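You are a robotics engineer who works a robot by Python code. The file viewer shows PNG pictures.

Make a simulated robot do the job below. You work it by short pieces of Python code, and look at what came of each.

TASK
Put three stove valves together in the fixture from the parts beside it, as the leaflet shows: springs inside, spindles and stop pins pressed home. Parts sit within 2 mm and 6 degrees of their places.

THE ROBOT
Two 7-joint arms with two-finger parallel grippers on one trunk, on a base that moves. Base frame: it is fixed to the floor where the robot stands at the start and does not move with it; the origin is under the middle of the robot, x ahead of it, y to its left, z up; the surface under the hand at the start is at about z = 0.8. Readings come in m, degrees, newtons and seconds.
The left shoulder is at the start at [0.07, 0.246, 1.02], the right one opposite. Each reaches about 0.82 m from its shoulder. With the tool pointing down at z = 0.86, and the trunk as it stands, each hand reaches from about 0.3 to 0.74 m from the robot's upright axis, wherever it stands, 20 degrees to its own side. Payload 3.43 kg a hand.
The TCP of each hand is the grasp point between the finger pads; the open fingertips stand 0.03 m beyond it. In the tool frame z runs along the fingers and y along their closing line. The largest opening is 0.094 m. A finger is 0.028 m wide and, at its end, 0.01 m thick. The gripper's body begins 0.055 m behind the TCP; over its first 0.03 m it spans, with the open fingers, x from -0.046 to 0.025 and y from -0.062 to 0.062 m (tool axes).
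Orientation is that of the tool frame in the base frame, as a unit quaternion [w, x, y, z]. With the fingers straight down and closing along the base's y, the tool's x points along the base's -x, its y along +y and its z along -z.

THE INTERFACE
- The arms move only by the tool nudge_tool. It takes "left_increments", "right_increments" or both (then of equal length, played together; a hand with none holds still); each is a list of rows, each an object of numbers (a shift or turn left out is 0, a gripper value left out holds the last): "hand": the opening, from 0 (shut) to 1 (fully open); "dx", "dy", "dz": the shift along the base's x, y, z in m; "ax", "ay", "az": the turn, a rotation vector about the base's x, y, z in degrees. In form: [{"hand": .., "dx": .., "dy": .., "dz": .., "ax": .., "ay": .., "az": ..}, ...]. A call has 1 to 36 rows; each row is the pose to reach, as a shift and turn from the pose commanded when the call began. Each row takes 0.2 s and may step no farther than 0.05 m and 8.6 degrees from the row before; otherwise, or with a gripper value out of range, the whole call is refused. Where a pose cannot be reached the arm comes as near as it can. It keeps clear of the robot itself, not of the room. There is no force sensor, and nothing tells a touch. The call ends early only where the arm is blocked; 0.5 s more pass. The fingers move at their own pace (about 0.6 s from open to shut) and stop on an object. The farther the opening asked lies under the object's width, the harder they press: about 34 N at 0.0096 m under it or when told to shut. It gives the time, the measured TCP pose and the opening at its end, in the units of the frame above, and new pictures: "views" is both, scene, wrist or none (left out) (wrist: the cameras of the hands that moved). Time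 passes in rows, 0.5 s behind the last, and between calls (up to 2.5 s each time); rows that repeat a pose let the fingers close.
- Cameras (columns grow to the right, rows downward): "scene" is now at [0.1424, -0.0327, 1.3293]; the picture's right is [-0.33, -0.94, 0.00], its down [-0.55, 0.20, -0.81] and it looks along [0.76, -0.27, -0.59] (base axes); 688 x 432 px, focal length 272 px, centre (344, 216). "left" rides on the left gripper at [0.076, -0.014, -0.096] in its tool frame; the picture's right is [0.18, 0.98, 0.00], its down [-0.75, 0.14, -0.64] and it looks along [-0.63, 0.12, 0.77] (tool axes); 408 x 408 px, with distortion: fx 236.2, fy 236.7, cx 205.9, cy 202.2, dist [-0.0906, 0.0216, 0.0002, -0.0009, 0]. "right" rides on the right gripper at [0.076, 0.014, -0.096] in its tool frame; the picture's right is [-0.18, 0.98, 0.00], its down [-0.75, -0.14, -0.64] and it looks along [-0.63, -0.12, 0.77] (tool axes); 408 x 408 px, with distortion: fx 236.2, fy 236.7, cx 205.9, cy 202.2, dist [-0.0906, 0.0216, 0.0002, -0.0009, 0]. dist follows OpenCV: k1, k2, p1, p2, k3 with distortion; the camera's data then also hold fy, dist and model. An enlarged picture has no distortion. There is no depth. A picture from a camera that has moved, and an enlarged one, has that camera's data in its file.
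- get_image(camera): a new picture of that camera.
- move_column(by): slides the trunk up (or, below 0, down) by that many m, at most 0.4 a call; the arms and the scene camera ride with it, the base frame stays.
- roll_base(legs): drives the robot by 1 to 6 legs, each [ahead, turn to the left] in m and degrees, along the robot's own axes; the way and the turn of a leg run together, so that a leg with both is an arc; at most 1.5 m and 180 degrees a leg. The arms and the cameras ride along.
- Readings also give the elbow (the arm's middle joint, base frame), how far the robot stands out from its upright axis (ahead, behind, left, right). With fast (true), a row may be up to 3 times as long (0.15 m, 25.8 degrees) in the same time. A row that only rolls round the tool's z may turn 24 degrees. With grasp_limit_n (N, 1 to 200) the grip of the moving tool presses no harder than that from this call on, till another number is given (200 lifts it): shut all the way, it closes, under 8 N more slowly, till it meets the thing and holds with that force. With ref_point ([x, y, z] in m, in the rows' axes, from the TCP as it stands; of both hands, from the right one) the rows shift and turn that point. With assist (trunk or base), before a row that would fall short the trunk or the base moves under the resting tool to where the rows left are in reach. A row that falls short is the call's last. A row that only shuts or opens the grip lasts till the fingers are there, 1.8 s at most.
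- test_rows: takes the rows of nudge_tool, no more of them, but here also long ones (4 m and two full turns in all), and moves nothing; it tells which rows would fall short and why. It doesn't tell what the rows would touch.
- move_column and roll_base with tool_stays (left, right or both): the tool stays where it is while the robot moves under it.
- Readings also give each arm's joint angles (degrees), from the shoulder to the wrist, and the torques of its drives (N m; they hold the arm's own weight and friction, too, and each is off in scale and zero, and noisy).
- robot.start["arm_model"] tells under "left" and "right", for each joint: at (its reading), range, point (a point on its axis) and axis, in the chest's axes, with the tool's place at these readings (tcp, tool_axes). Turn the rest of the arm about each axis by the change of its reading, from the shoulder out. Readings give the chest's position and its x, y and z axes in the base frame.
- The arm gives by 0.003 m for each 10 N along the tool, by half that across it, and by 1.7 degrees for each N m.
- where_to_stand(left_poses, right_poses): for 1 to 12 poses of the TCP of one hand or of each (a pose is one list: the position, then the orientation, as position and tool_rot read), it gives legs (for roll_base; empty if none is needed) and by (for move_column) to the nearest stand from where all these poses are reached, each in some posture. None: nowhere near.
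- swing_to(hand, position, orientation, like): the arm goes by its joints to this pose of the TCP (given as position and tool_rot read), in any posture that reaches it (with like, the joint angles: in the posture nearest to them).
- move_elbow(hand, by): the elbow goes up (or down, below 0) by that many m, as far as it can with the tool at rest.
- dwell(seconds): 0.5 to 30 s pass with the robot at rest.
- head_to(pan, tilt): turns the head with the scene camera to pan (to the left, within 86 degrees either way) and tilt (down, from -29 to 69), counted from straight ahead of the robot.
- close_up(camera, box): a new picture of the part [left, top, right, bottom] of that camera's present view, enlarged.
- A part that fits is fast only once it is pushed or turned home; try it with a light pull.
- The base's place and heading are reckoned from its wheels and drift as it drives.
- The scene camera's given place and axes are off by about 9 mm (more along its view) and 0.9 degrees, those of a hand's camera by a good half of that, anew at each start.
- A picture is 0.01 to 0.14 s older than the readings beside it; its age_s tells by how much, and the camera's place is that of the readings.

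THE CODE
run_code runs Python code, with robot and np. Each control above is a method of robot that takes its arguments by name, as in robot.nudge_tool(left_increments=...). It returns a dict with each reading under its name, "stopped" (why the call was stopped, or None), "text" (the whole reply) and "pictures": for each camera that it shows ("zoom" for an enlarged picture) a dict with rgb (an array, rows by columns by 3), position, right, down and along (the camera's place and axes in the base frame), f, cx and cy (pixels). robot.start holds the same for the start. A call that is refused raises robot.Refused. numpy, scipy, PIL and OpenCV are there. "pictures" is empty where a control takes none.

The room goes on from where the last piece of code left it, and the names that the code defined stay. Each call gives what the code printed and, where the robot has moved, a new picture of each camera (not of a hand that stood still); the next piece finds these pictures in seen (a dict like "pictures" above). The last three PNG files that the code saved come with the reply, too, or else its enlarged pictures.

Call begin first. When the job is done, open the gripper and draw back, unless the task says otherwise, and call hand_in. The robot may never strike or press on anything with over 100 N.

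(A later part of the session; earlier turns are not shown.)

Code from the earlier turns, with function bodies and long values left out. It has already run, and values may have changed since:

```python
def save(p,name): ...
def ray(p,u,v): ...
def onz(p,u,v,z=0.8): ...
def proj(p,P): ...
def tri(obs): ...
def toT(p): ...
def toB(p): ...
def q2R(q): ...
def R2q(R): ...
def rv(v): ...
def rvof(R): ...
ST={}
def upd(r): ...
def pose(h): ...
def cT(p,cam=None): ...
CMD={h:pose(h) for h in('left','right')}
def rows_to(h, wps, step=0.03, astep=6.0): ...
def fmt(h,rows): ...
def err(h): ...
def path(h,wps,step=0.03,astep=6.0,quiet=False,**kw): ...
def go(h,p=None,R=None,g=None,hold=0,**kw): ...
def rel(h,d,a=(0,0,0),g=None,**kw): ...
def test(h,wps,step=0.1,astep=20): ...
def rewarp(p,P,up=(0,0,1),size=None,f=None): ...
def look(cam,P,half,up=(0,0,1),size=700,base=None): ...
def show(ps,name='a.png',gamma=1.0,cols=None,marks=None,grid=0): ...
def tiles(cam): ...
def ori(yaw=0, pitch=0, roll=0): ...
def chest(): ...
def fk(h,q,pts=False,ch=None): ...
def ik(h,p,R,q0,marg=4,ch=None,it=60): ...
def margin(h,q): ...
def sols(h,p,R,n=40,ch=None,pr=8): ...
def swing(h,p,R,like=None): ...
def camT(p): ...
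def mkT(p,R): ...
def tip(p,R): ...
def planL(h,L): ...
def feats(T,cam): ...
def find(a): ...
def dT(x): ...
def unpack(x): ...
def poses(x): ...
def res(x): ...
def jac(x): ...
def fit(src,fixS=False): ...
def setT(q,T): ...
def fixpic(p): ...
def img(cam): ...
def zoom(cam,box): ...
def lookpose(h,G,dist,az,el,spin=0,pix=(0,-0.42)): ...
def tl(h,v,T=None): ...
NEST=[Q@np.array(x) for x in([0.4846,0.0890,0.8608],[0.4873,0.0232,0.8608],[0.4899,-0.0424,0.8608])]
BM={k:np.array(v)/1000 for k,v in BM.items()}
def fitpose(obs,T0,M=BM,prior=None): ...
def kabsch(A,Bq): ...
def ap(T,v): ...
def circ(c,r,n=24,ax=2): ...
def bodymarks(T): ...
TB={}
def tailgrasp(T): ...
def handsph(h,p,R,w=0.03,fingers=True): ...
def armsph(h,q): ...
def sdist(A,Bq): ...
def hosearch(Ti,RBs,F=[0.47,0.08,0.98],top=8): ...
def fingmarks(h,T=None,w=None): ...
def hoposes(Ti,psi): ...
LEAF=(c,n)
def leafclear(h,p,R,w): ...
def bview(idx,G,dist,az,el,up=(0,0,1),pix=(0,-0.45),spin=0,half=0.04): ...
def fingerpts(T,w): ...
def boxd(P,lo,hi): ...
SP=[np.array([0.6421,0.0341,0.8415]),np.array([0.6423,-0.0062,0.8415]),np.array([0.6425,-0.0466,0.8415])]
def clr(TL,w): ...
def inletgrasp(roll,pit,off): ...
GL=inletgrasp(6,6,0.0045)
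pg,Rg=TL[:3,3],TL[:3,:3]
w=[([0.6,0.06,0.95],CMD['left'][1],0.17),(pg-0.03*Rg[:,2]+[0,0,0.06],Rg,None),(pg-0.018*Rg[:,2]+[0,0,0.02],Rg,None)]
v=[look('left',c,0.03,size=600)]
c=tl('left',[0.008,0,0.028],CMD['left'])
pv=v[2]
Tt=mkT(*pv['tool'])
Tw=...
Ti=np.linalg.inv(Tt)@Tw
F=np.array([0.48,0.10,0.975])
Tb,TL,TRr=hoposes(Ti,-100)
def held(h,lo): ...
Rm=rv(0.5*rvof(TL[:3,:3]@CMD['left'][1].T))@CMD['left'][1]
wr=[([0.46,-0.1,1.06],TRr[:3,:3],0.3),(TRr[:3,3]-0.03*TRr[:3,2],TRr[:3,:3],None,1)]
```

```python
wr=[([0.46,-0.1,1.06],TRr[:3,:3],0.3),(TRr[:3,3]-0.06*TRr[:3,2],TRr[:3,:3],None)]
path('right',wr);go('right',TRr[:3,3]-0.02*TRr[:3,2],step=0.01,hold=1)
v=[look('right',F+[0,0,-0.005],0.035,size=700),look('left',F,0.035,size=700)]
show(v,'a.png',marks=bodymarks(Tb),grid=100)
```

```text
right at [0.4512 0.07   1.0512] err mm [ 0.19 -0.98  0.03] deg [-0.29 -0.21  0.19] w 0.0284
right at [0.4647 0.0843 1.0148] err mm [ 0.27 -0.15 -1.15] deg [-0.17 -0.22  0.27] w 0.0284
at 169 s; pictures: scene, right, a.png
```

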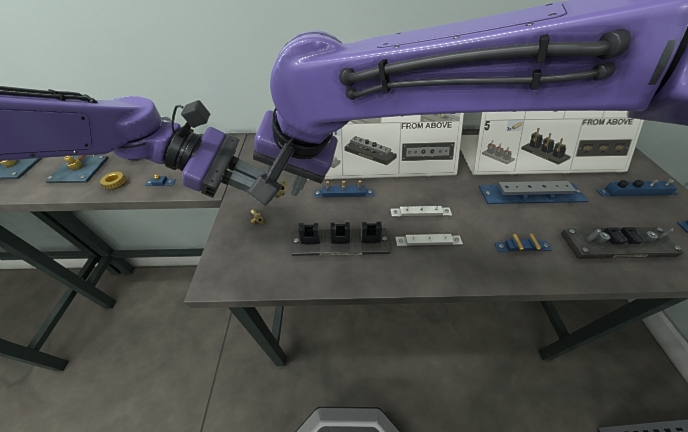

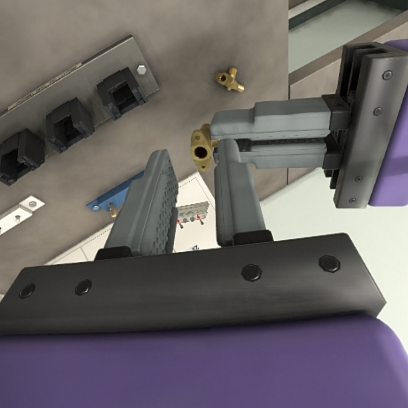

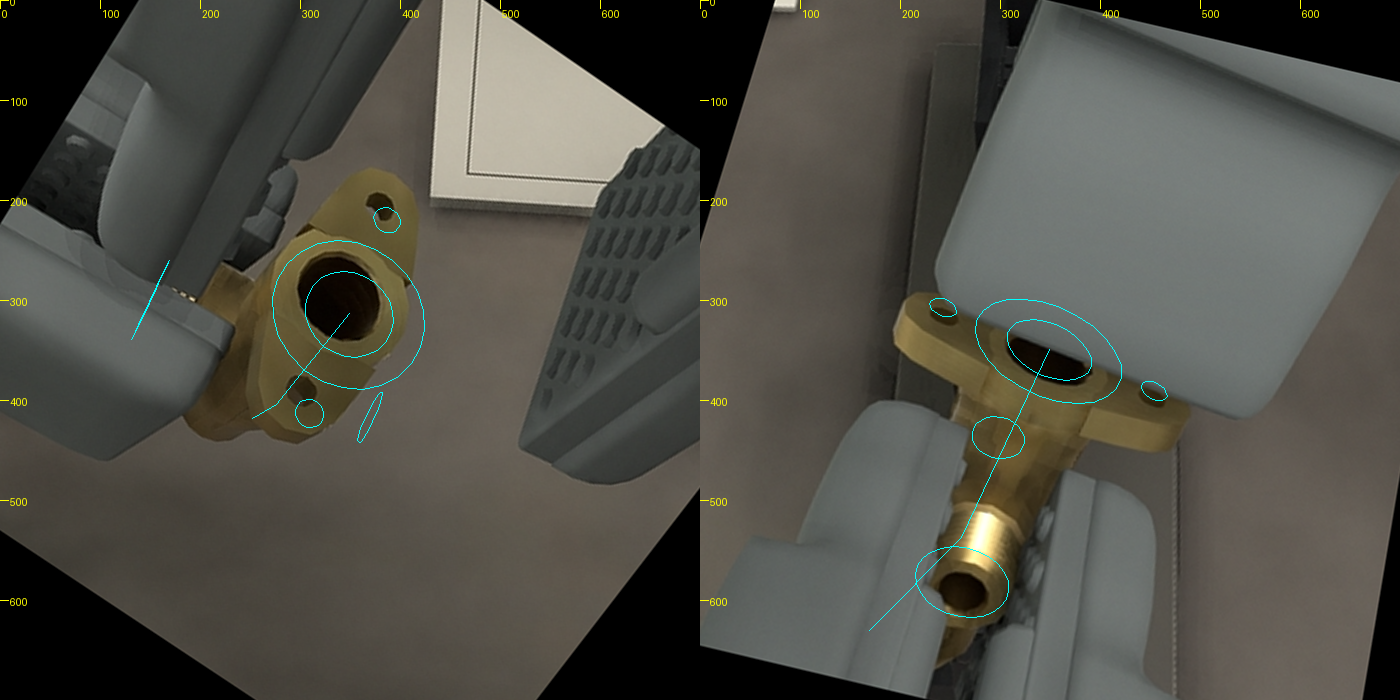

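```python
obs=[(v[0],'bore',339,297),(v[0],'hp',380,206),(v[0],'hm',302,392),(v[1],'inl',262,592)]
for uv in[(242,310),(454,393)]:
    k=min(('hp','hm'),key=lambda k:np.linalg.norm(proj(v[1],ap(Tb,BM[k]))-uv));obs.append((v[1],k,*uv))
Tb2=fitpose(obs,Tb);print(np.linalg.inv(Tb)@Tb2)
TLn=mkT(*v[1]['tool']);print(np.linalg.inv(TLn)@Tb2)
show(v,'a.png',marks=bodymarks(Tb2)+fingmarks('left',v[1]['tool'])+fingmarks('right',v[0]['tool']),grid=100)
def RBt(tilt,ov): return mkT([0,0,0],rv([0,tilt,0]))@mkT([0,0,0.03-ov],ori(90))
for tilt in(0,4,8,-4):
  for ov in(0.003,0.004):
    P=ap(np.linalg.inv(TLn),fingerpts(Tb2@RBt(tilt,ov),0.020)); m=(P[:,2]<0.03)
    print(tilt,ov,(P[m,0].min()-0.0145).round(4))
```

```text
rms mm 0.28
[[ 0.9999  0.0144 -0.0036 -0.0017]
 [-0.0142  0.9991  0.0392  0.0005]
 [ 0.0042 -0.0391  0.9992  0.0011]
 [ 0.      0.      0.      1.    ]]
[[ 0.1821 -0.0445  0.9823  0.022 ]
 [-0.0054 -0.999  -0.0443 -0.0009]
 [ 0.9833  0.0028 -0.1821  0.0348]
 [ 0.      0.      0.      1.    ]]
0 0.003 0.0002
0 0.004 -0.0007
4 0.003 0.0016
4 0.004 0.0006
8 0.003 0.003
8 0.004 0.002
-4 0.003 -0.0011
-4 0.004 -0.002
at 169 s; pictures: a.png
```

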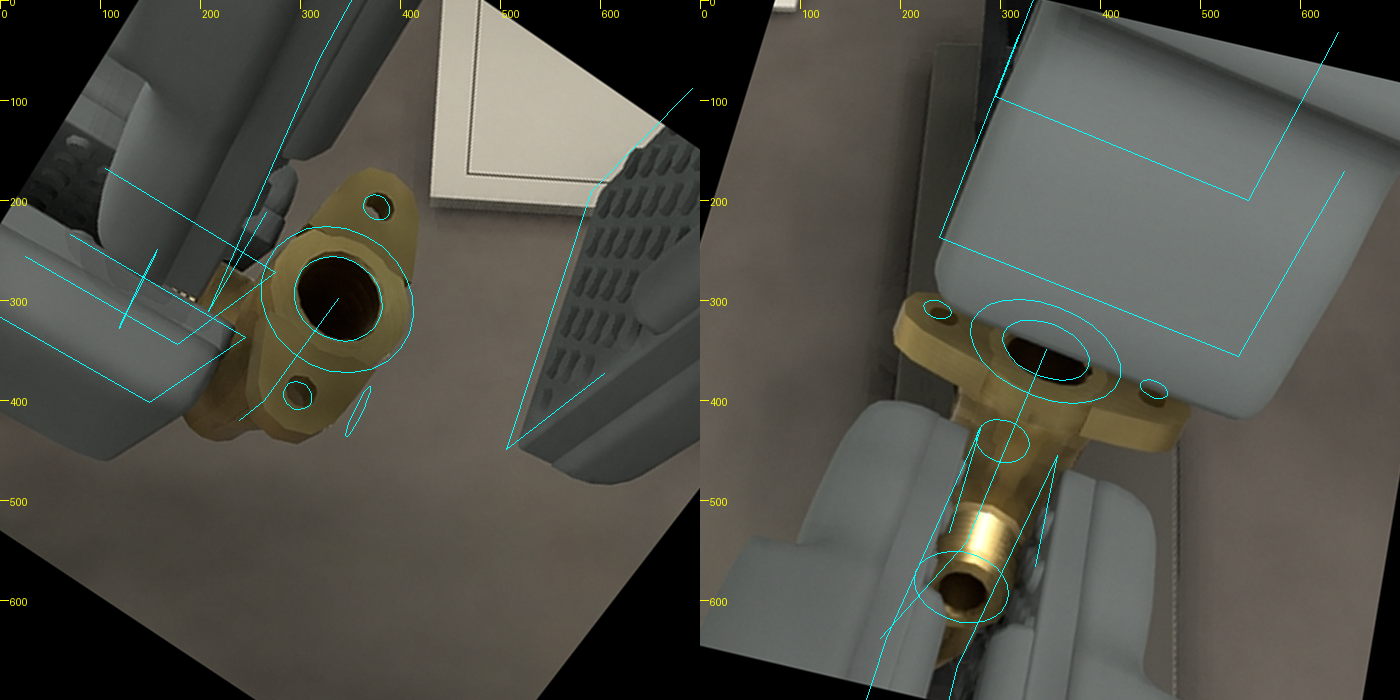

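```python
Ti=np.linalg.inv(TLn)@Tb2
F=np.array([0.47,0.16,0.862])
Tb,TL,TRr=hoposes(Ti,-100);TRr=Tb@RBt(4,0.004)
def tabclear(h,T,w=0.02):
    S=handsph(h,T[:3,3],T[:3,:3],w);return (S[:,2]-S[:,3]).min().round(3)
def fixclear(h,T,w=0.02):
    S=handsph(h,T[:3,3],T[:3,:3],w)
    return min((np.linalg.norm(np.maximum(np.maximum(n+[-.011,-.021,-.07]-S[:,:3],S[:,:3]-n-[.016,.021,0.002]),0),axis=1)-S[:,3]).min() for n in NEST).round(3)
print(tabclear('left',TL),tabclear('right',TRr),fixclear('left',TL),fixclear('right',TRr),ap(Tb,BM['noz']))
r1=test('left',[(TL[:3,3],TL[:3,:3],None)]);r2=test('right',[(TRr[:3,3],TRr[:3,:3],None)])
if 'every' in r1['text'] and 'every' in r2['text']:
    go('right',tl('right',[0,0,-0.02],CMD['right']))
    path('left',[(TL[:3,3]+[0,0,0.09],TL[:3,:3],None),(TL[:3,3],TL[:3,:3],None)],step=0.015);held('left',0.007)
    path('right',[(TRr[:3,3]-0.08*TRr[:3,2],TRr[:3,:3],0.24),(TRr[:3,3]-0.014*TRr[:3,2],TRr[:3,:3],None,1)],step=0.02)
    v=[look('right',F+[0,0,-0.005],0.03,size=700),look('left',F,0.03,size=700)]
    show(v,'a.png',marks=bodymarks(Tb),grid=100)
```

```text
0.831 0.847 0.074 0.036 [0.4906 0.1746 0.8219]
every row is in reach
every row is in reach
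right at [0.4585 0.0781 1.0328] err mm [ 0.8   0.38 -0.76] deg [-0.17 -0.22  0.27] w 0.0284
left at [0.4797 0.2008 0.8632] err mm [ 0.59  0.63 -0.16] deg [0.11 0.08 0.21] w 0.008
right at [0.4557 0.1439 0.8945] err mm [-0.61 -0.2  -1.56] deg [-0.16 -0.02  0.17] w 0.022
at 175 s; pictures: scene, right, left, a.png
```

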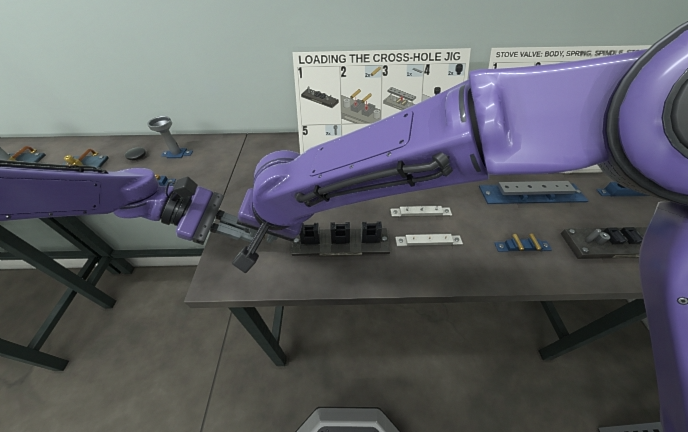

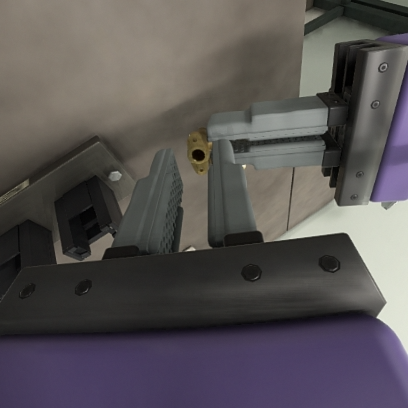

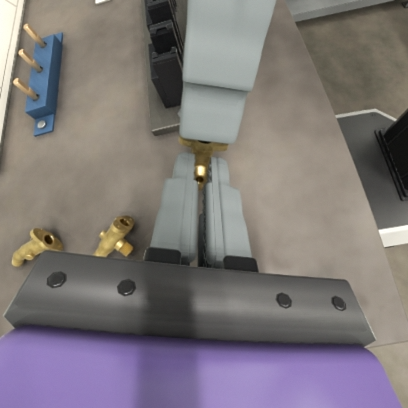

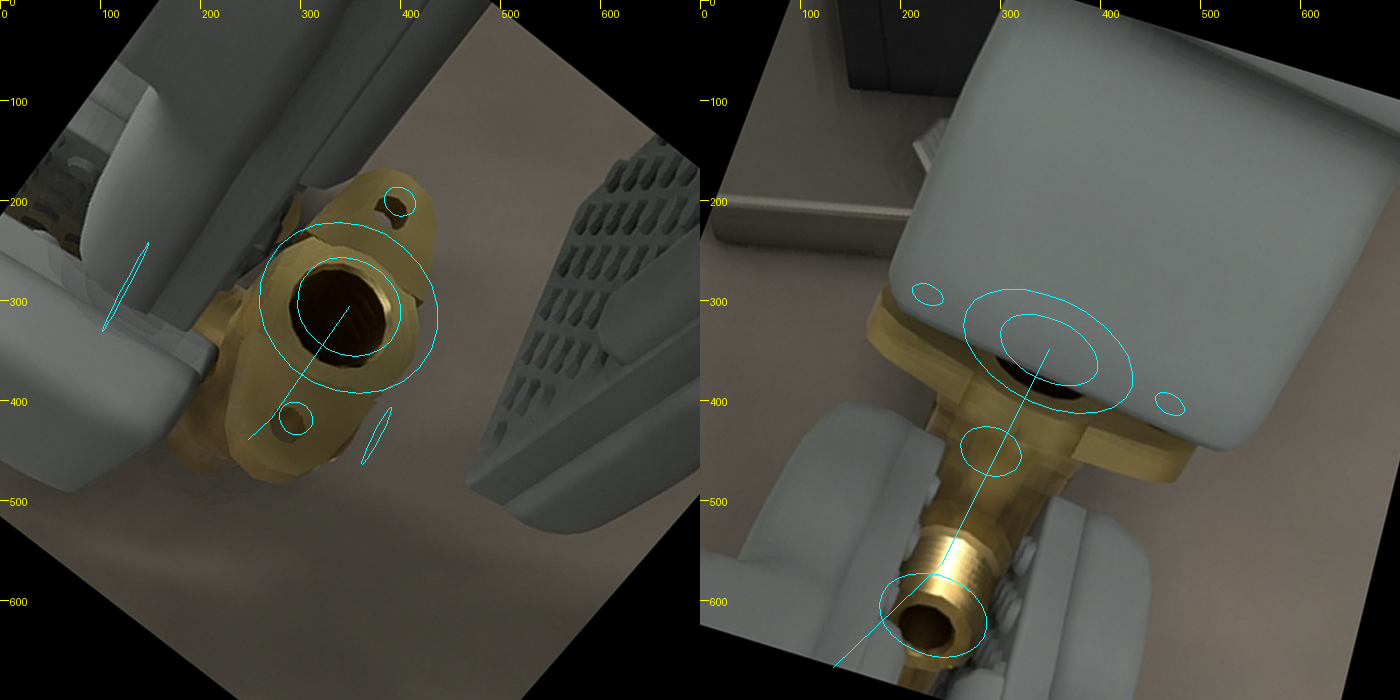

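```python
obs=[(v[0],'bore',340,316),(v[0],'hp',391,211),(v[0],'hm',288,425),(v[1],'inl',226,627),(v[1],'bore',338,364)]
Tb2=fitpose(obs,Tb,prior=[0,0,0,10,10,10]);print(np.linalg.inv(Tb)@Tb2)
def servo(h,Tgoal,Tseen,back=0,**kw):
    # move so that the tool, seen at Tseen, gets to Tgoal
    p=CMD[h][0]+(Tgoal[:3,3]-back*Tgoal[:3,2]-Tseen[:3,3]);R=Tgoal[:3,:3]@Tseen[:3,:3].T@CMD[h][1]
    return p,R
Tg=Tb2@RBt(4,0.004);p,R=servo('right',Tg,mkT(*v[0]['tool']))
path('right',[(p-0.01*R[:,2],R,None),(p,R,None,1)],step=0.004)
v=[look('right',F+[0,0,-0.005],0.03,size=700),look('left',F,0.03,size=700)]
show(v,'a.png',grid=100)
```

```text
rms mm 0.14
[[ 1.      0.0022  0.0016 -0.0001]
 [-0.0022  1.      0.0001  0.    ]
 [-0.0016 -0.0001  1.     -0.0018]
 [ 0.      0.      0.      1.    ]]
right at [0.4596 0.1504 0.8831] err mm [-2.43 -0.01 -0.21] deg [-0.12  0.12 -0.05] w 0.022
at 176 s; pictures: scene, right, a.png
```

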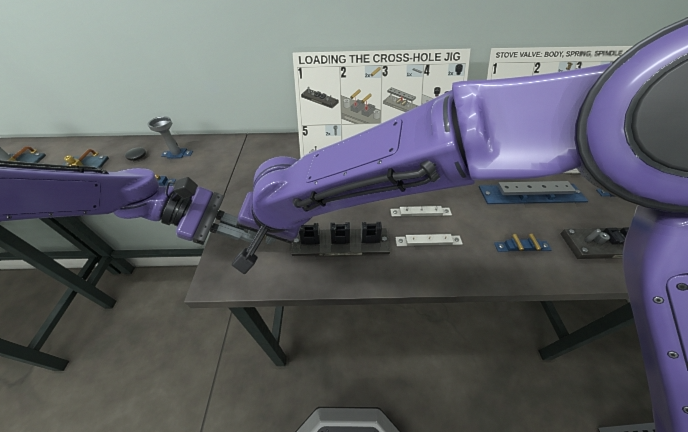

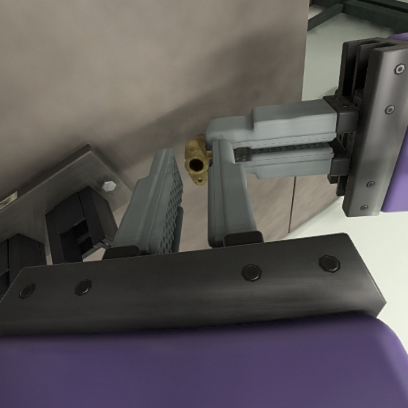

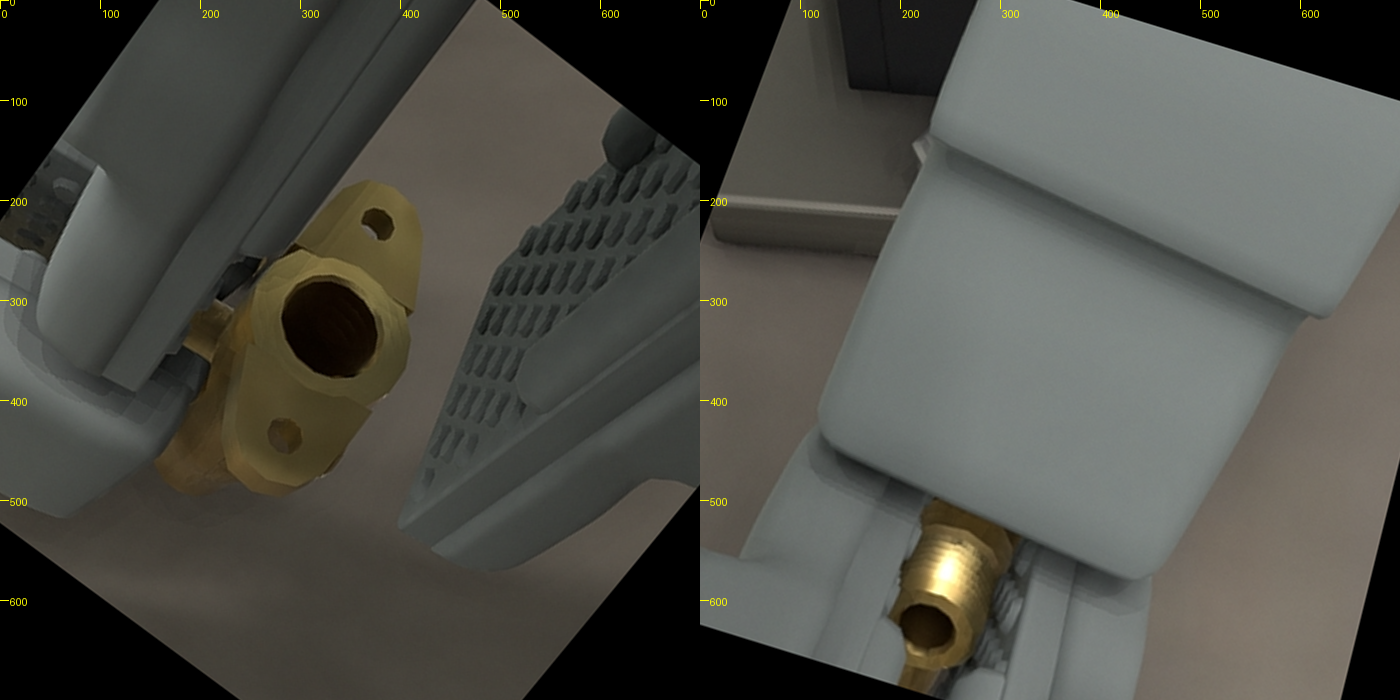

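```python
obs=[(v[0],'bore',329,327),(v[0],'hp',377,224),(v[0],'hm',285,436),(v[1],'inl',226,627)]
Tb3=fitpose(obs,Tb2,prior=[0,0,0,10,10,10]);TiR=np.linalg.inv(mkT(*v[0]['tool']))@Tb3;print(TiR)
go('right',g=0,hold=6,grasp_limit_n=12)
v1=look('right',F+[0,0,-0.005],0.03,size=600)
go('left',g=0.15,hold=3)
upd(robot.dwell(seconds=3));print(ST['right_width'])
v2=look('right',F+[0,0,-0.005],0.03,size=600);v3=look('left',F,0.03,size=600)
show([v1,v2,v3],'a.png',grid=100)
```

```text
rms mm 0.29
[[ 0.0171 -0.9993  0.0332  0.0008]
 [-0.9971 -0.0146  0.0749  0.0003]
 [-0.0744 -0.0344 -0.9966  0.0269]
 [ 0.      0.      0.      1.    ]]
right at [0.4599 0.1507 0.8827] err mm [-2.12  0.25 -0.61] deg [-0.32  0.09 -0.21] w 0.0132
left at [0.4795 0.2016 0.8623] err mm [ 0.38  1.5  -1.06] deg [0.19 0.21 0.26] w 0.0142
0.0133
at 183 s; pictures: scene, right, left, a.png
```

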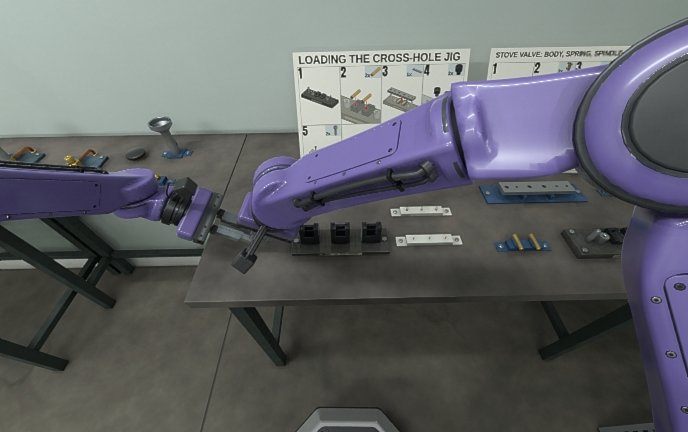

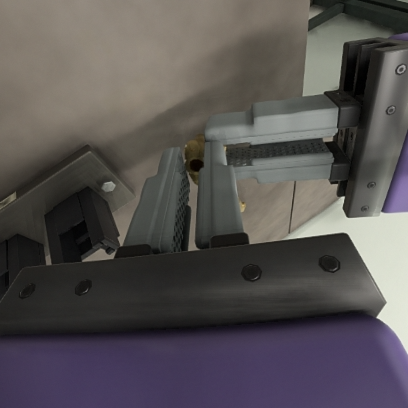

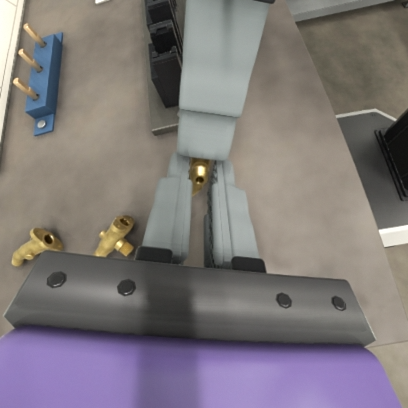

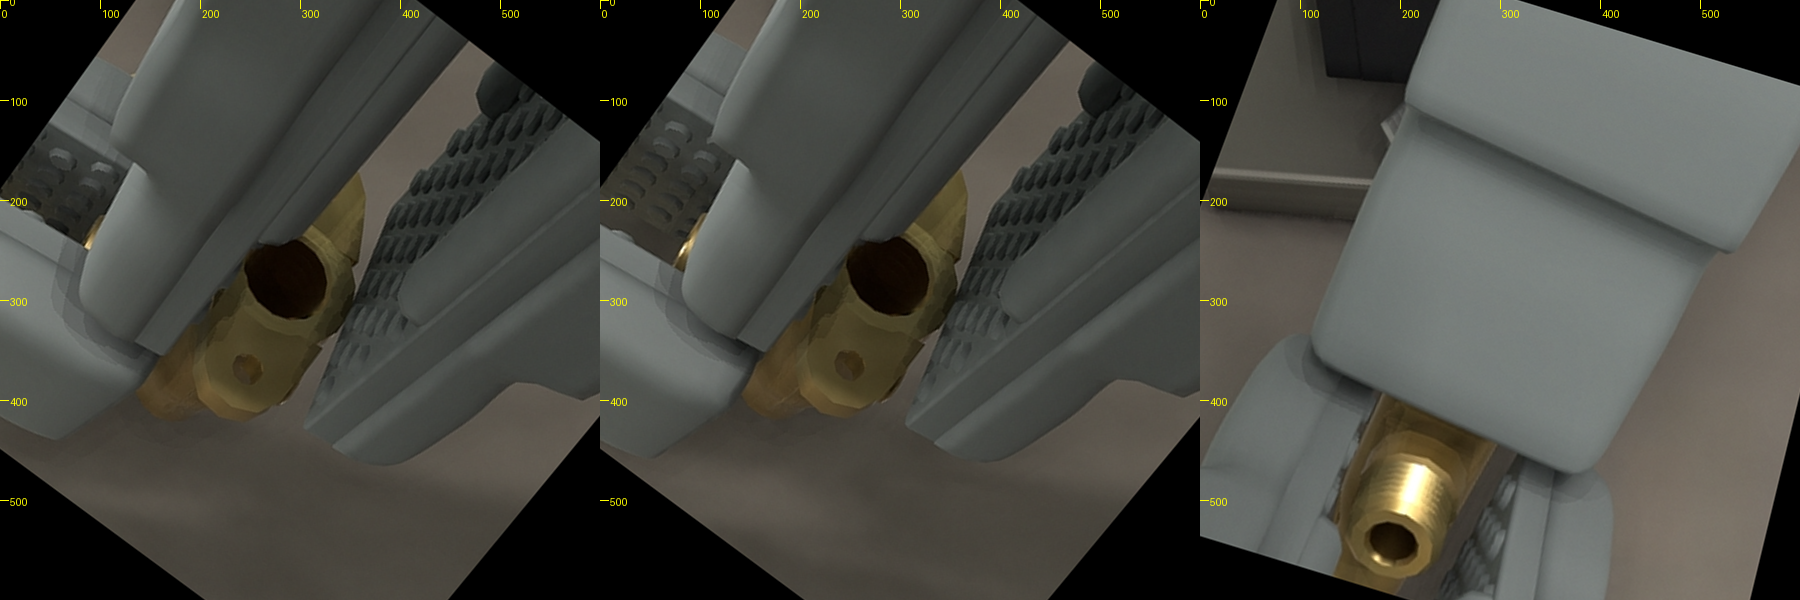

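```python
go('left',tl('left',[0,0,-0.03],CMD['left']),step=0.008);held('right',0.012)
go('left',tl('left',[0,0,-0.06],CMD['left'])+[0,0.02,0.04],g=1);held('right',0.012)
rel('right',[0,0,0.08],step=0.015);held('right',0.012)
pr=NEST[0]+[0,0,0.03+0.06]
go('right',pr,ori(90),step=0.015,astep=4,hold=1);held('right',0.012)
def both(hl,TLw,TRw,wl=0.094,wr=0.02):
    ql,ok1=ik('left',TLw[:3,3],TLw[:3,:3],ST['left_joint angles']);qr,ok2=ik('right',TRw[:3,3],TRw[:3,:3],ST['right_joint angles'])
    A=np.r_[handsph('left',TLw[:3,3],TLw[:3,:3],wl),armsph('left',ql)];Bq=np.r_[handsph('right',TRw[:3,3],TRw[:3,:3],wr),armsph('right',qr)]
    return round(sdist(A,Bq),3),ok1,ok2
for d,az,el in[(0.24,-20,12),(0.24,-10,12),(0.26,-20,8)]:
    p,R=lookpose('left',NEST[0]+[0,0,0.005],d,az,el,0,(0,-0.3));T=mkT(p,R)
    print(d,az,el,tip(p,R),both(0,T,mkT(pr-[0,0,0.06],ori(90))),tabclear('left',T,0.094),fixclear('left',T,0.094),ik('left',p,R,ST['left_joint angles'])[0].round(0))
```

```text
left at [0.479  0.2251 0.8801] err mm [-1.24 -0.18  0.51] deg [0.19 0.21 0.26] w 0.0142
left at [0.4825 0.2962 0.953 ] err mm [-0.14  0.51  0.93] deg [ 0.23 -0.05  0.12] w 0.0938
right at [0.4611 0.1481 0.9637] err mm [-0.92 -2.4   0.39] deg [-0.33  0.06 -0.11] w 0.0133
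right at [0.4876 0.0674 0.9517] err mm [-0.19 -2.09  0.9 ] deg [ 0.26  0.01 -0.21] w 0.0133
0.24 -20 12 [0.4096 0.0933 0.9094] (np.float64(0.023), False, True) 0.881 0.083 [ 166.  -19.   10.  140.  157.  -46. -139.]
0.24 -10 12 [0.4066 0.0793 0.9094] (np.float64(0.019), False, True) 0.881 0.084 [ 166.  -19.   13.  140.  160.  -41. -137.]
0.26 -20 8 [0.3883 0.101  0.9064] (np.float64(0.038), False, True) 0.866 0.099 [ 166.  -19.    5.  140.  146.  -51. -130.]
at 192 s; pictures: scene, right, left
```

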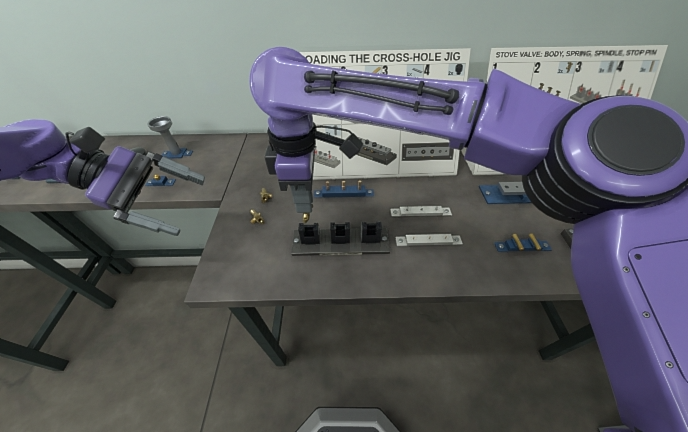

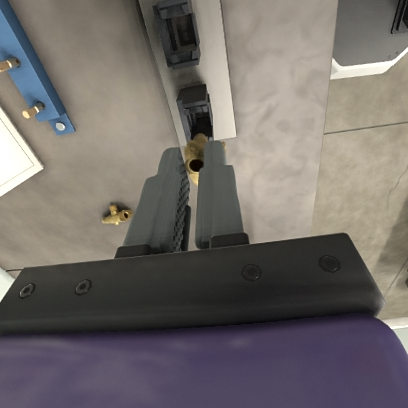

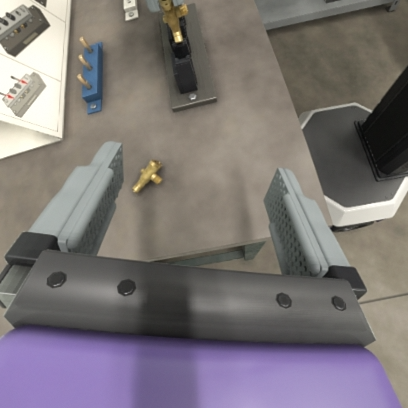

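```python
def other(h): return 'left' if h=='right' else 'right'
def allclear(h,p,R,q,w=None):
    w=ST[h+'_width'] if w is None else w;T=mkT(p,R);o=other(h)
    A=np.r_[handsph(h,p,R,w),armsph(h,q)];Bq=np.r_[handsph(o,*CMD[o],ST[o+'_width']),armsph(o,ST[o+'_joint angles'])]
    S=handsph(h,p,R,w);top=S.copy()
    lf=((S[:,:3]-LEAF[0])@LEAF[1])-S[:,3]; lf=np.where(S[:,1]-S[:,3]>0.12,1,lf).min()
    fx=min((np.linalg.norm(np.maximum(np.maximum(n+[-.011,-.021,-.07]-A[:,:3],A[:,:3]-n-[.016,.021,FIXH[i]]),0),axis=1)-A[:,3]).min() for i,n in enumerate(NEST))
    rk=(np.linalg.norm(np.maximum(np.maximum(np.array([0.628,-0.062,0.7])-A[:,:3],A[:,:3]-[0.655,0.05,0.842]),0),axis=1)-A[:,3]).min()
    return np.array([sdist(A,Bq),(A[:,2]-A[:,3]).min()-0.8,fx,lf,rk])
FIXH=[0.003]*3
def jplan(h,p,R,seed=None):
    q0=np.array(ST[h+'_joint angles'],float);q1,ok=ik(h,np.array(p,float),R,q0 if seed is None else seed,marg=6)
    assert ok,('no ik',q1)
    n=max(2,int(np.abs(q1-q0).max()/15)+1);w=[];cl=[]
    for t in np.linspace(0,1,n+1)[1:]:
        q=q0+(q1-q0)*t;pp,RR=fk(h,q);U,_,Vv=np.linalg.svd(RR);RR=U@Vv
        if t==1: pp,RR=np.array(p,float),R
        w.append((pp,RR,None));cl.append(allclear(h,pp,RR,q))
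    print('plan',q1.round(0),'clear arm,table,fix,leaf,rack',np.min(cl,0).round(3))
    return w,np.min(cl)
def jgo(h,p,R,seed=None,need=0.015,g=None,**kw):
    w,c=jplan(h,p,R,seed);assert c>need
    if g is not None: w=[(a,b,g) for a,b,_ in w]
    w[-1]=w[-1]+(1,)
    return path(h,w,**kw)
G=NEST[0]+[0,0,0.02]
p,R=lookpose('left',G,0.25,-88,12,0,(0,-0.25))
jgo('left',p,R,seed=[110,60,75,100,-10,-60,-50])
Tb=mkT(*CMD['right'])@TiR
v=[look('left',ap(Tb,[0,0,-0.035]),0.045,size=800),look('scene',ap(Tb,[0,0,-0.035]),0.045,size=800)]
show(v,'a.png',marks=bodymarks(Tb),grid=100,gamma=0.7)
```

```text
plan [112.  73.  71. 109. -18. -72. -54.] clear arm,table,fix,leaf,rack [0.057 0.045 0.066 1.    0.157]
left at [0.4801 0.185  0.9364] err mm [ 0.5   0.29 -1.58] deg [-0.07  0.32 -0.28] w 0.0938
at 201 s; pictures: scene, left, a.png
```

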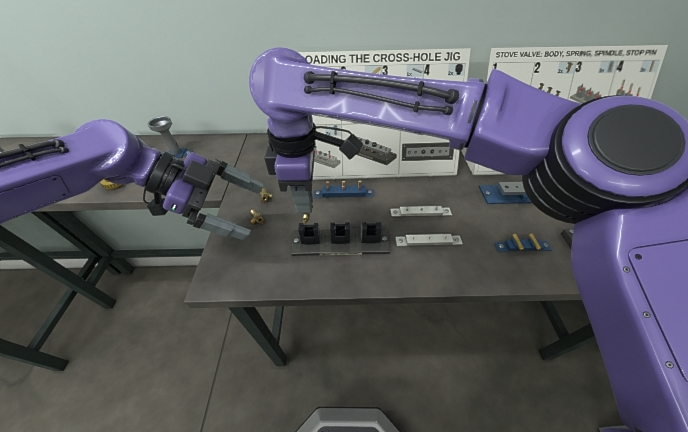

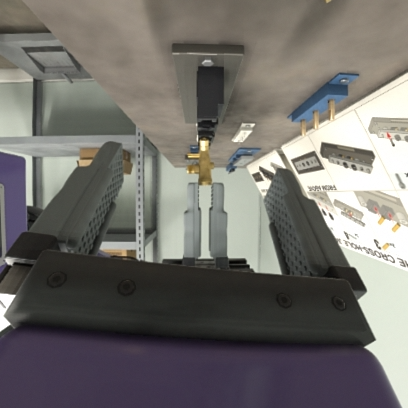

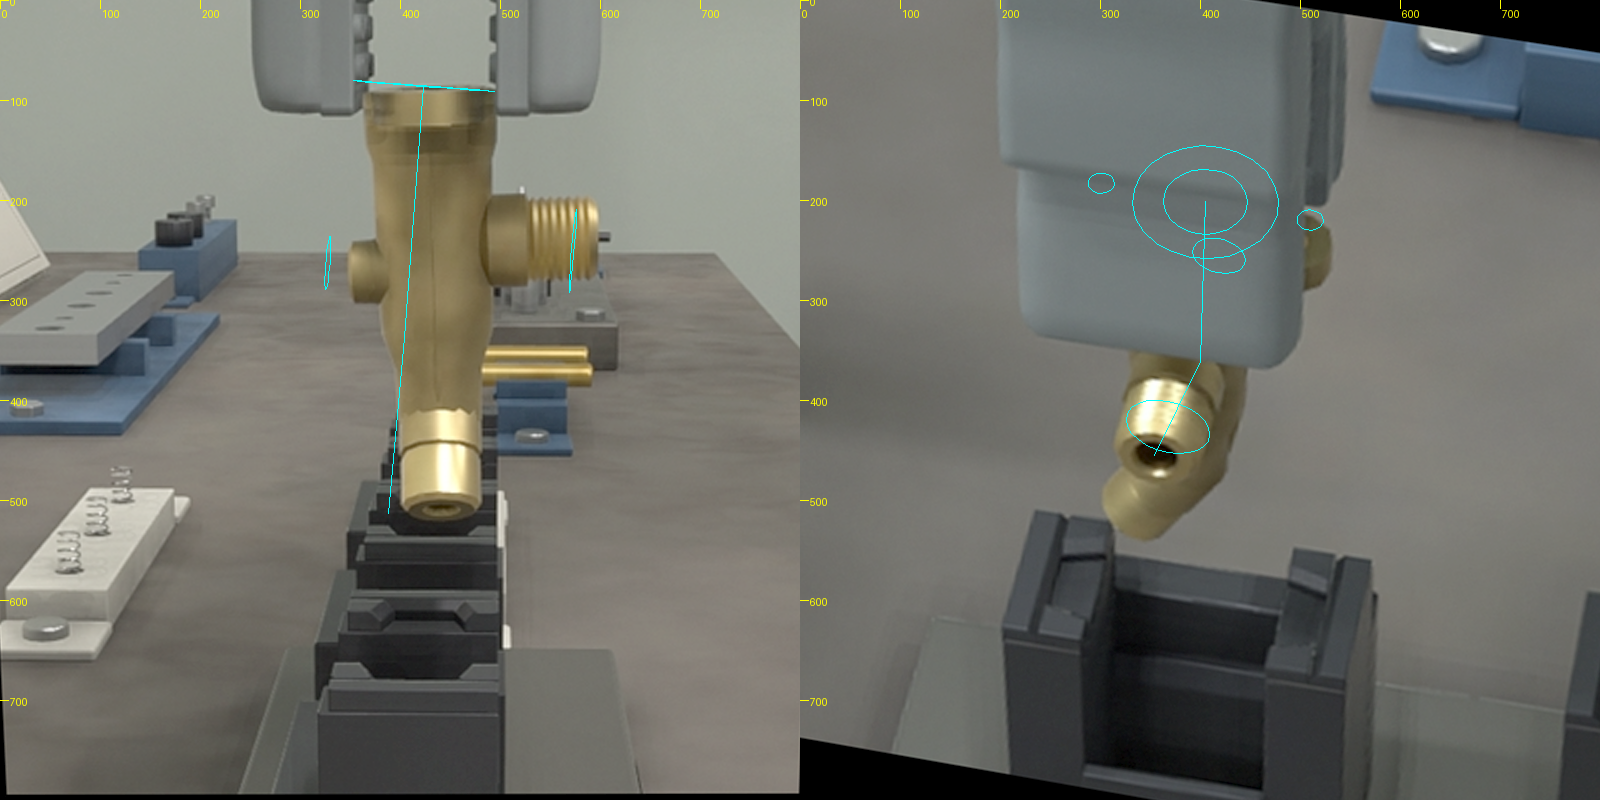

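```python
def nestmarks(n):
    L=[]
    for s in(-1,1): L.append(n+np.array([[-9,s*20.1,0],[9,s*20.1,0],[9,s*10.8,0],[-9,s*10.8,0],[-9,s*20.1,0]])/1000)
    return L
vs=v[0]
p,R=lookpose('left',G,0.25,-40,15,0,(0,-0.3))
jgo('left',p,R)
Tb0=mkT(CMD['right'][0]-[0.0005,0,0.0275],np.eye(3))
vo=look('left',ap(Tb0,[0,0,-0.035]),0.045,size=800)
show([vs,vo],'a.png',marks=bodymarks(Tb0)+nestmarks(NEST[0]),grid=100,gamma=0.7)
```

```text
Traceback (most recent call last):
  File "code51", line 8, in <module>
    jgo('left',p,R)
    ~~~^^^^^^^^^^^^
  File "code50", line 23, in jgo
    w,c=jplan(h,p,R,seed);assert c>need
        ~~~~~^^^^^^^^^^^^
  File "code50", line 14, in jplan
    assert ok,('no ik',q1)
           ^^
AssertionError: ('no ik', array([164.    ,  67.1786,  29.0685, 138.    , -63.8027, -43.1652,  18.8876]))
at 201 s; pictures: none, as the robot has not moved
```

```python
for d in(0.2,0.25):
 for az in(-10,-25,-40,-55):
  for pix in[(0,-0.3),(-0.35,-0.45),(0.35,-0.45)]:
    p,R=lookpose('left',G,d,az,12,0,pix);q,ok=ik('left',p,R,[110,60,75,120,-60,-60,20],marg=6)
    if ok: print(d,az,pix,q.round(0),allclear('left',p,R,q).round(3),both(0,mkT(p,R),mkT(NEST[0]+[0,0,0.03],ori(90)))[0])
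```

```text
0.2 -55 (0, -0.3) [108.  80.  77. 138. -79. -42.   7.] [0.017 0.087 0.064 0.221 0.164] 0.009
at 201 s; pictures: none, as the robot has not moved
```

```python
print(ST['chest position'])
vsc=v[1]
s3=[look('scene',NEST[2],0.04,size=600),look('scene',SP[1]-[0,0,0.01],0.06,size=600)]
show([vsc]+s3,'a.png',marks=sum([nestmarks(n) for n in NEST],[])+SP,grid=100,gamma=0.6)
```

```text
[0.2039, 0.1341, 1.0198]
at 201 s; pictures: none, as the robot has not moved
```

View /workdir/runs/start0/a.png

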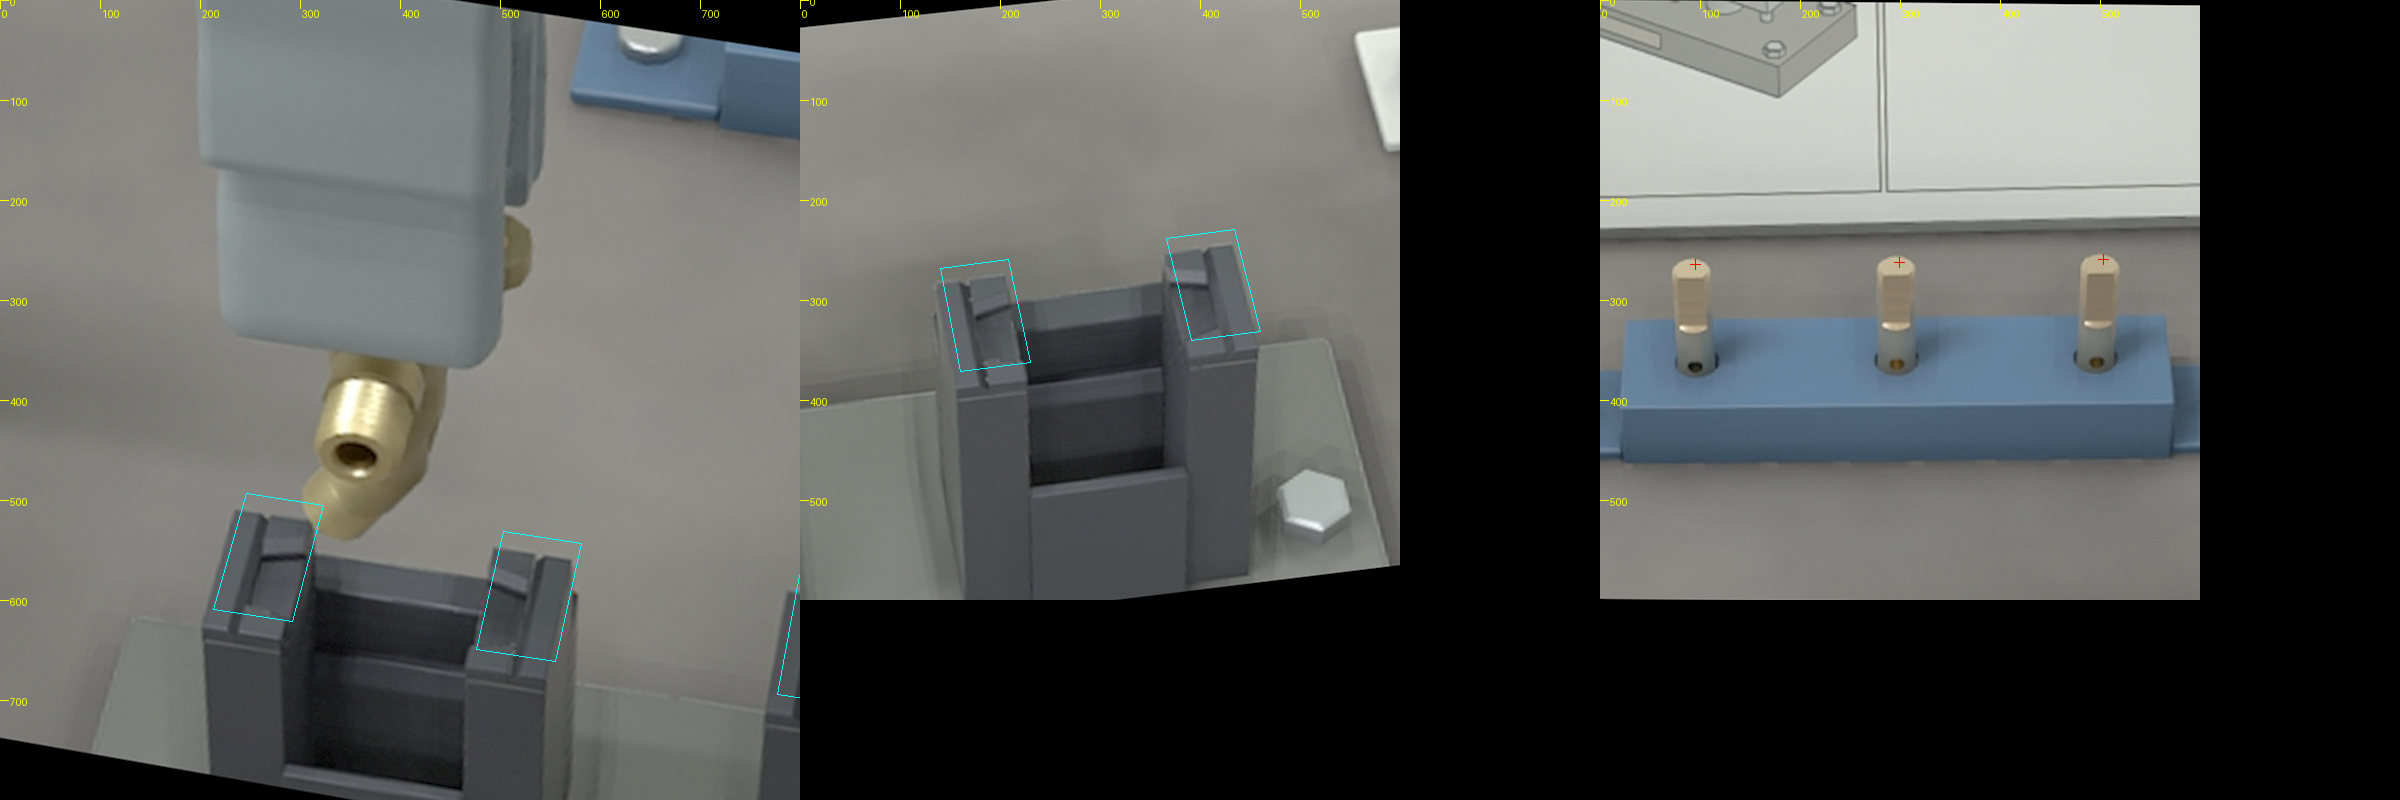

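```python
def reg(p,obs):
    d=np.array([np.array(uv)-proj(p,P) for P,uv in obs]);m=d.mean(0);p['cx']+=m[0];p['cy']+=m[1];print('reg',m.round(1),np.abs(d-m).max().round(1))
def nc(i,sx,sy): return NEST[i]+[sx*0.009,sy*0.0201,0]
reg(vsc,[(nc(0,-1,1),(203,626)),(nc(0,1,1),(234,510)),(nc(0,-1,-1),(544,678)),(nc(0,1,-1),(570,560))])
reg(vs,[(nc(0,1,1),(329,685)),(nc(0,-1,1),(498,688))])
Tb0=mkT(CMD['right'][0]-[0.0005,0,0.0275],np.eye(3))
Tb=fitpose([(vsc,'inl',356,455),(vsc,'noz',338,512),(vsc,[0,-.0155,-.001],530,252),(vs,'bore',431,90),(vs,'inl',598,242),(vs,'boss',350,272),(vs,'noz',441,506)],Tb0)
print((Tb[:3,3]-NEST[0])*1000,rvof(Tb[:3,:3]))
vr=look('right',Tb[:3,3],0.03,size=600)
show([vs,vsc],'a.png',marks=bodymarks(Tb)+nestmarks(NEST[0]),grid=100,gamma=0.7)
show(vr,'b.png',marks=bodymarks(Tb)+nestmarks(NEST[0]),grid=100,gamma=0.7)
```

```text
reg [-11.8  16.6] 1.1
reg [-0.9 -8.2] 0.4
rms mm 0.39
[-1.2179 -0.0984 62.3251] [0.3583 0.9845 1.4889]
at 201 s; pictures: a.png, b.png
```

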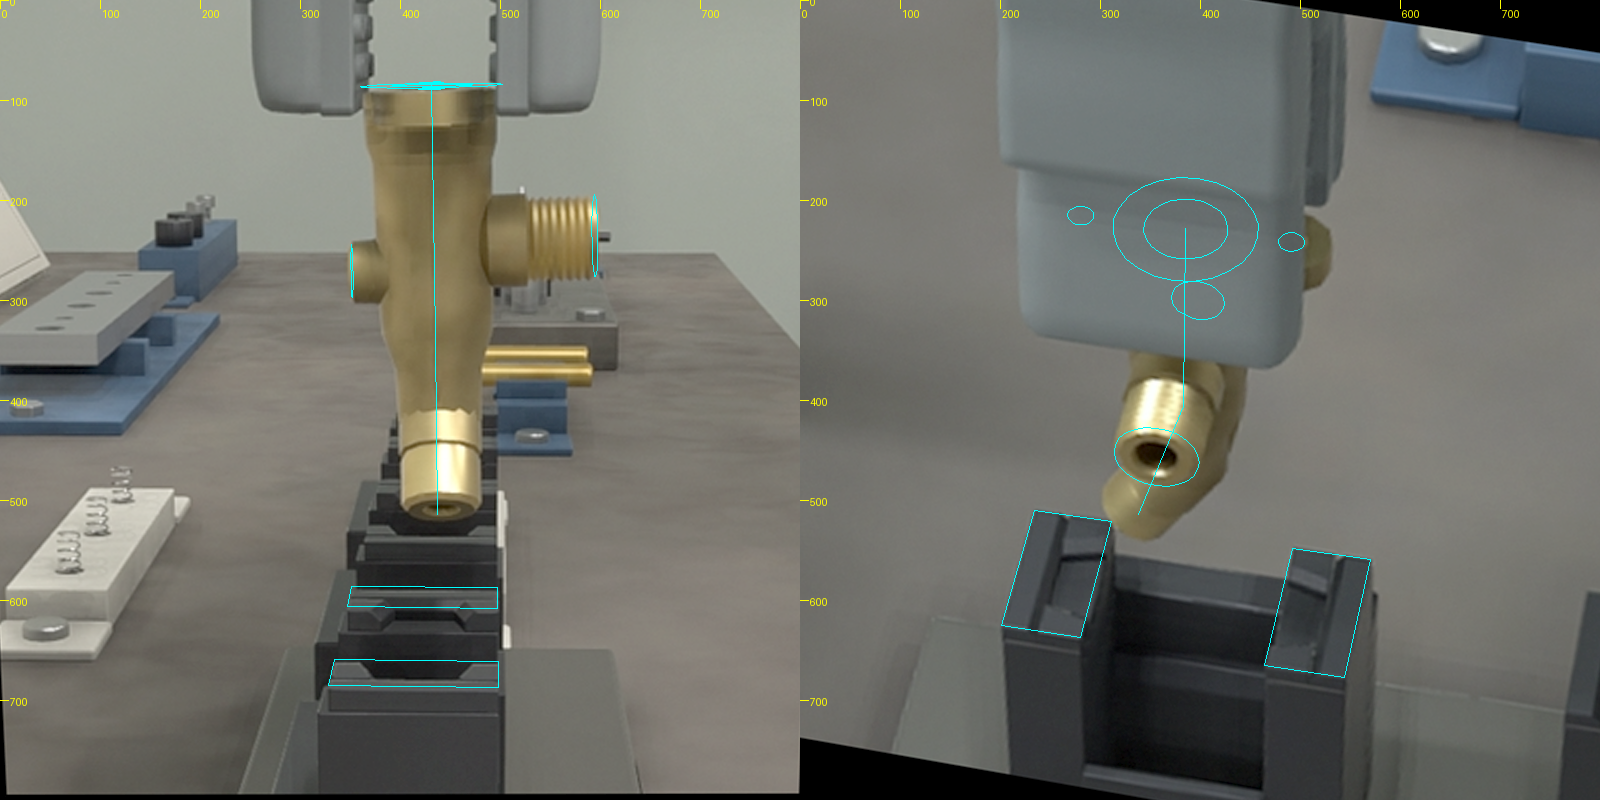

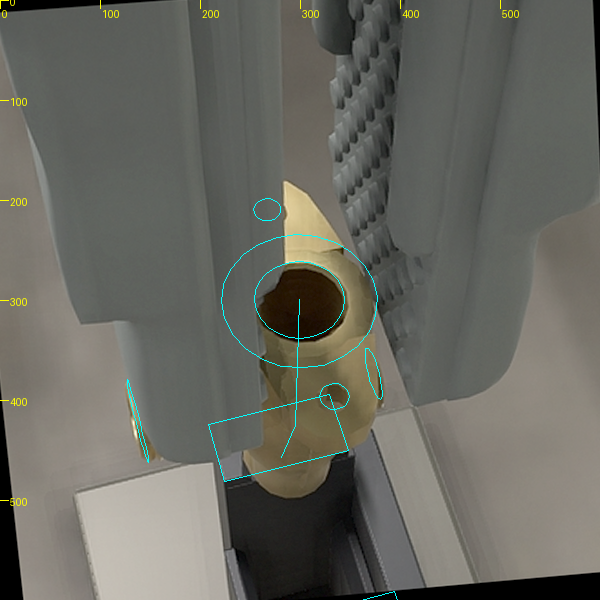

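```python
def place_to(h,Tb,Tgoal):
    T=Tgoal@np.linalg.inv(Tb)@mkT(*CMD[h]);return T[:3,3],T[:3,:3]
p0,R0=place_to('right',Tb,mkT(NEST[0],np.eye(3)))  # body top at rim height
path('right',[(p0+[0,-0.001,0.055],R0,None),(p0+[0,-0.001,0.03],R0,None),(p0+[0,0,0.008],R0,None,1)],step=0.005);held('right',0.012)
p,R=lookpose('left',NEST[0],0.23,-88,12,0,(0,-0.25));jgo('left',p,R)
def nestviews(i,half=0.03):
    return [look('left',NEST[i]+[0,0,0.0],half,size=700),look('scene',NEST[i]+[0,0,0.0],half,size=700)]
v=nestviews(0);show(v,'a.png',grid=100,gamma=0.7)
```

```text
right at [0.4882 0.0684 0.897 ] err mm [-0.35 -1.32  0.51] deg [-0.07 -0.21  0.3 ] w 0.0133
plan [135.  64.  39. 110.  -8. -59. -70.] clear arm,table,fix,leaf,rack [0.035 0.074 0.064 1.    0.139]
left at [0.4806 0.1661 0.9136] err mm [ 0.36  1.   -0.23] deg [-0.07  0.32 -0.28] w 0.0938
at 204 s; pictures: scene, right, left, a.png
```

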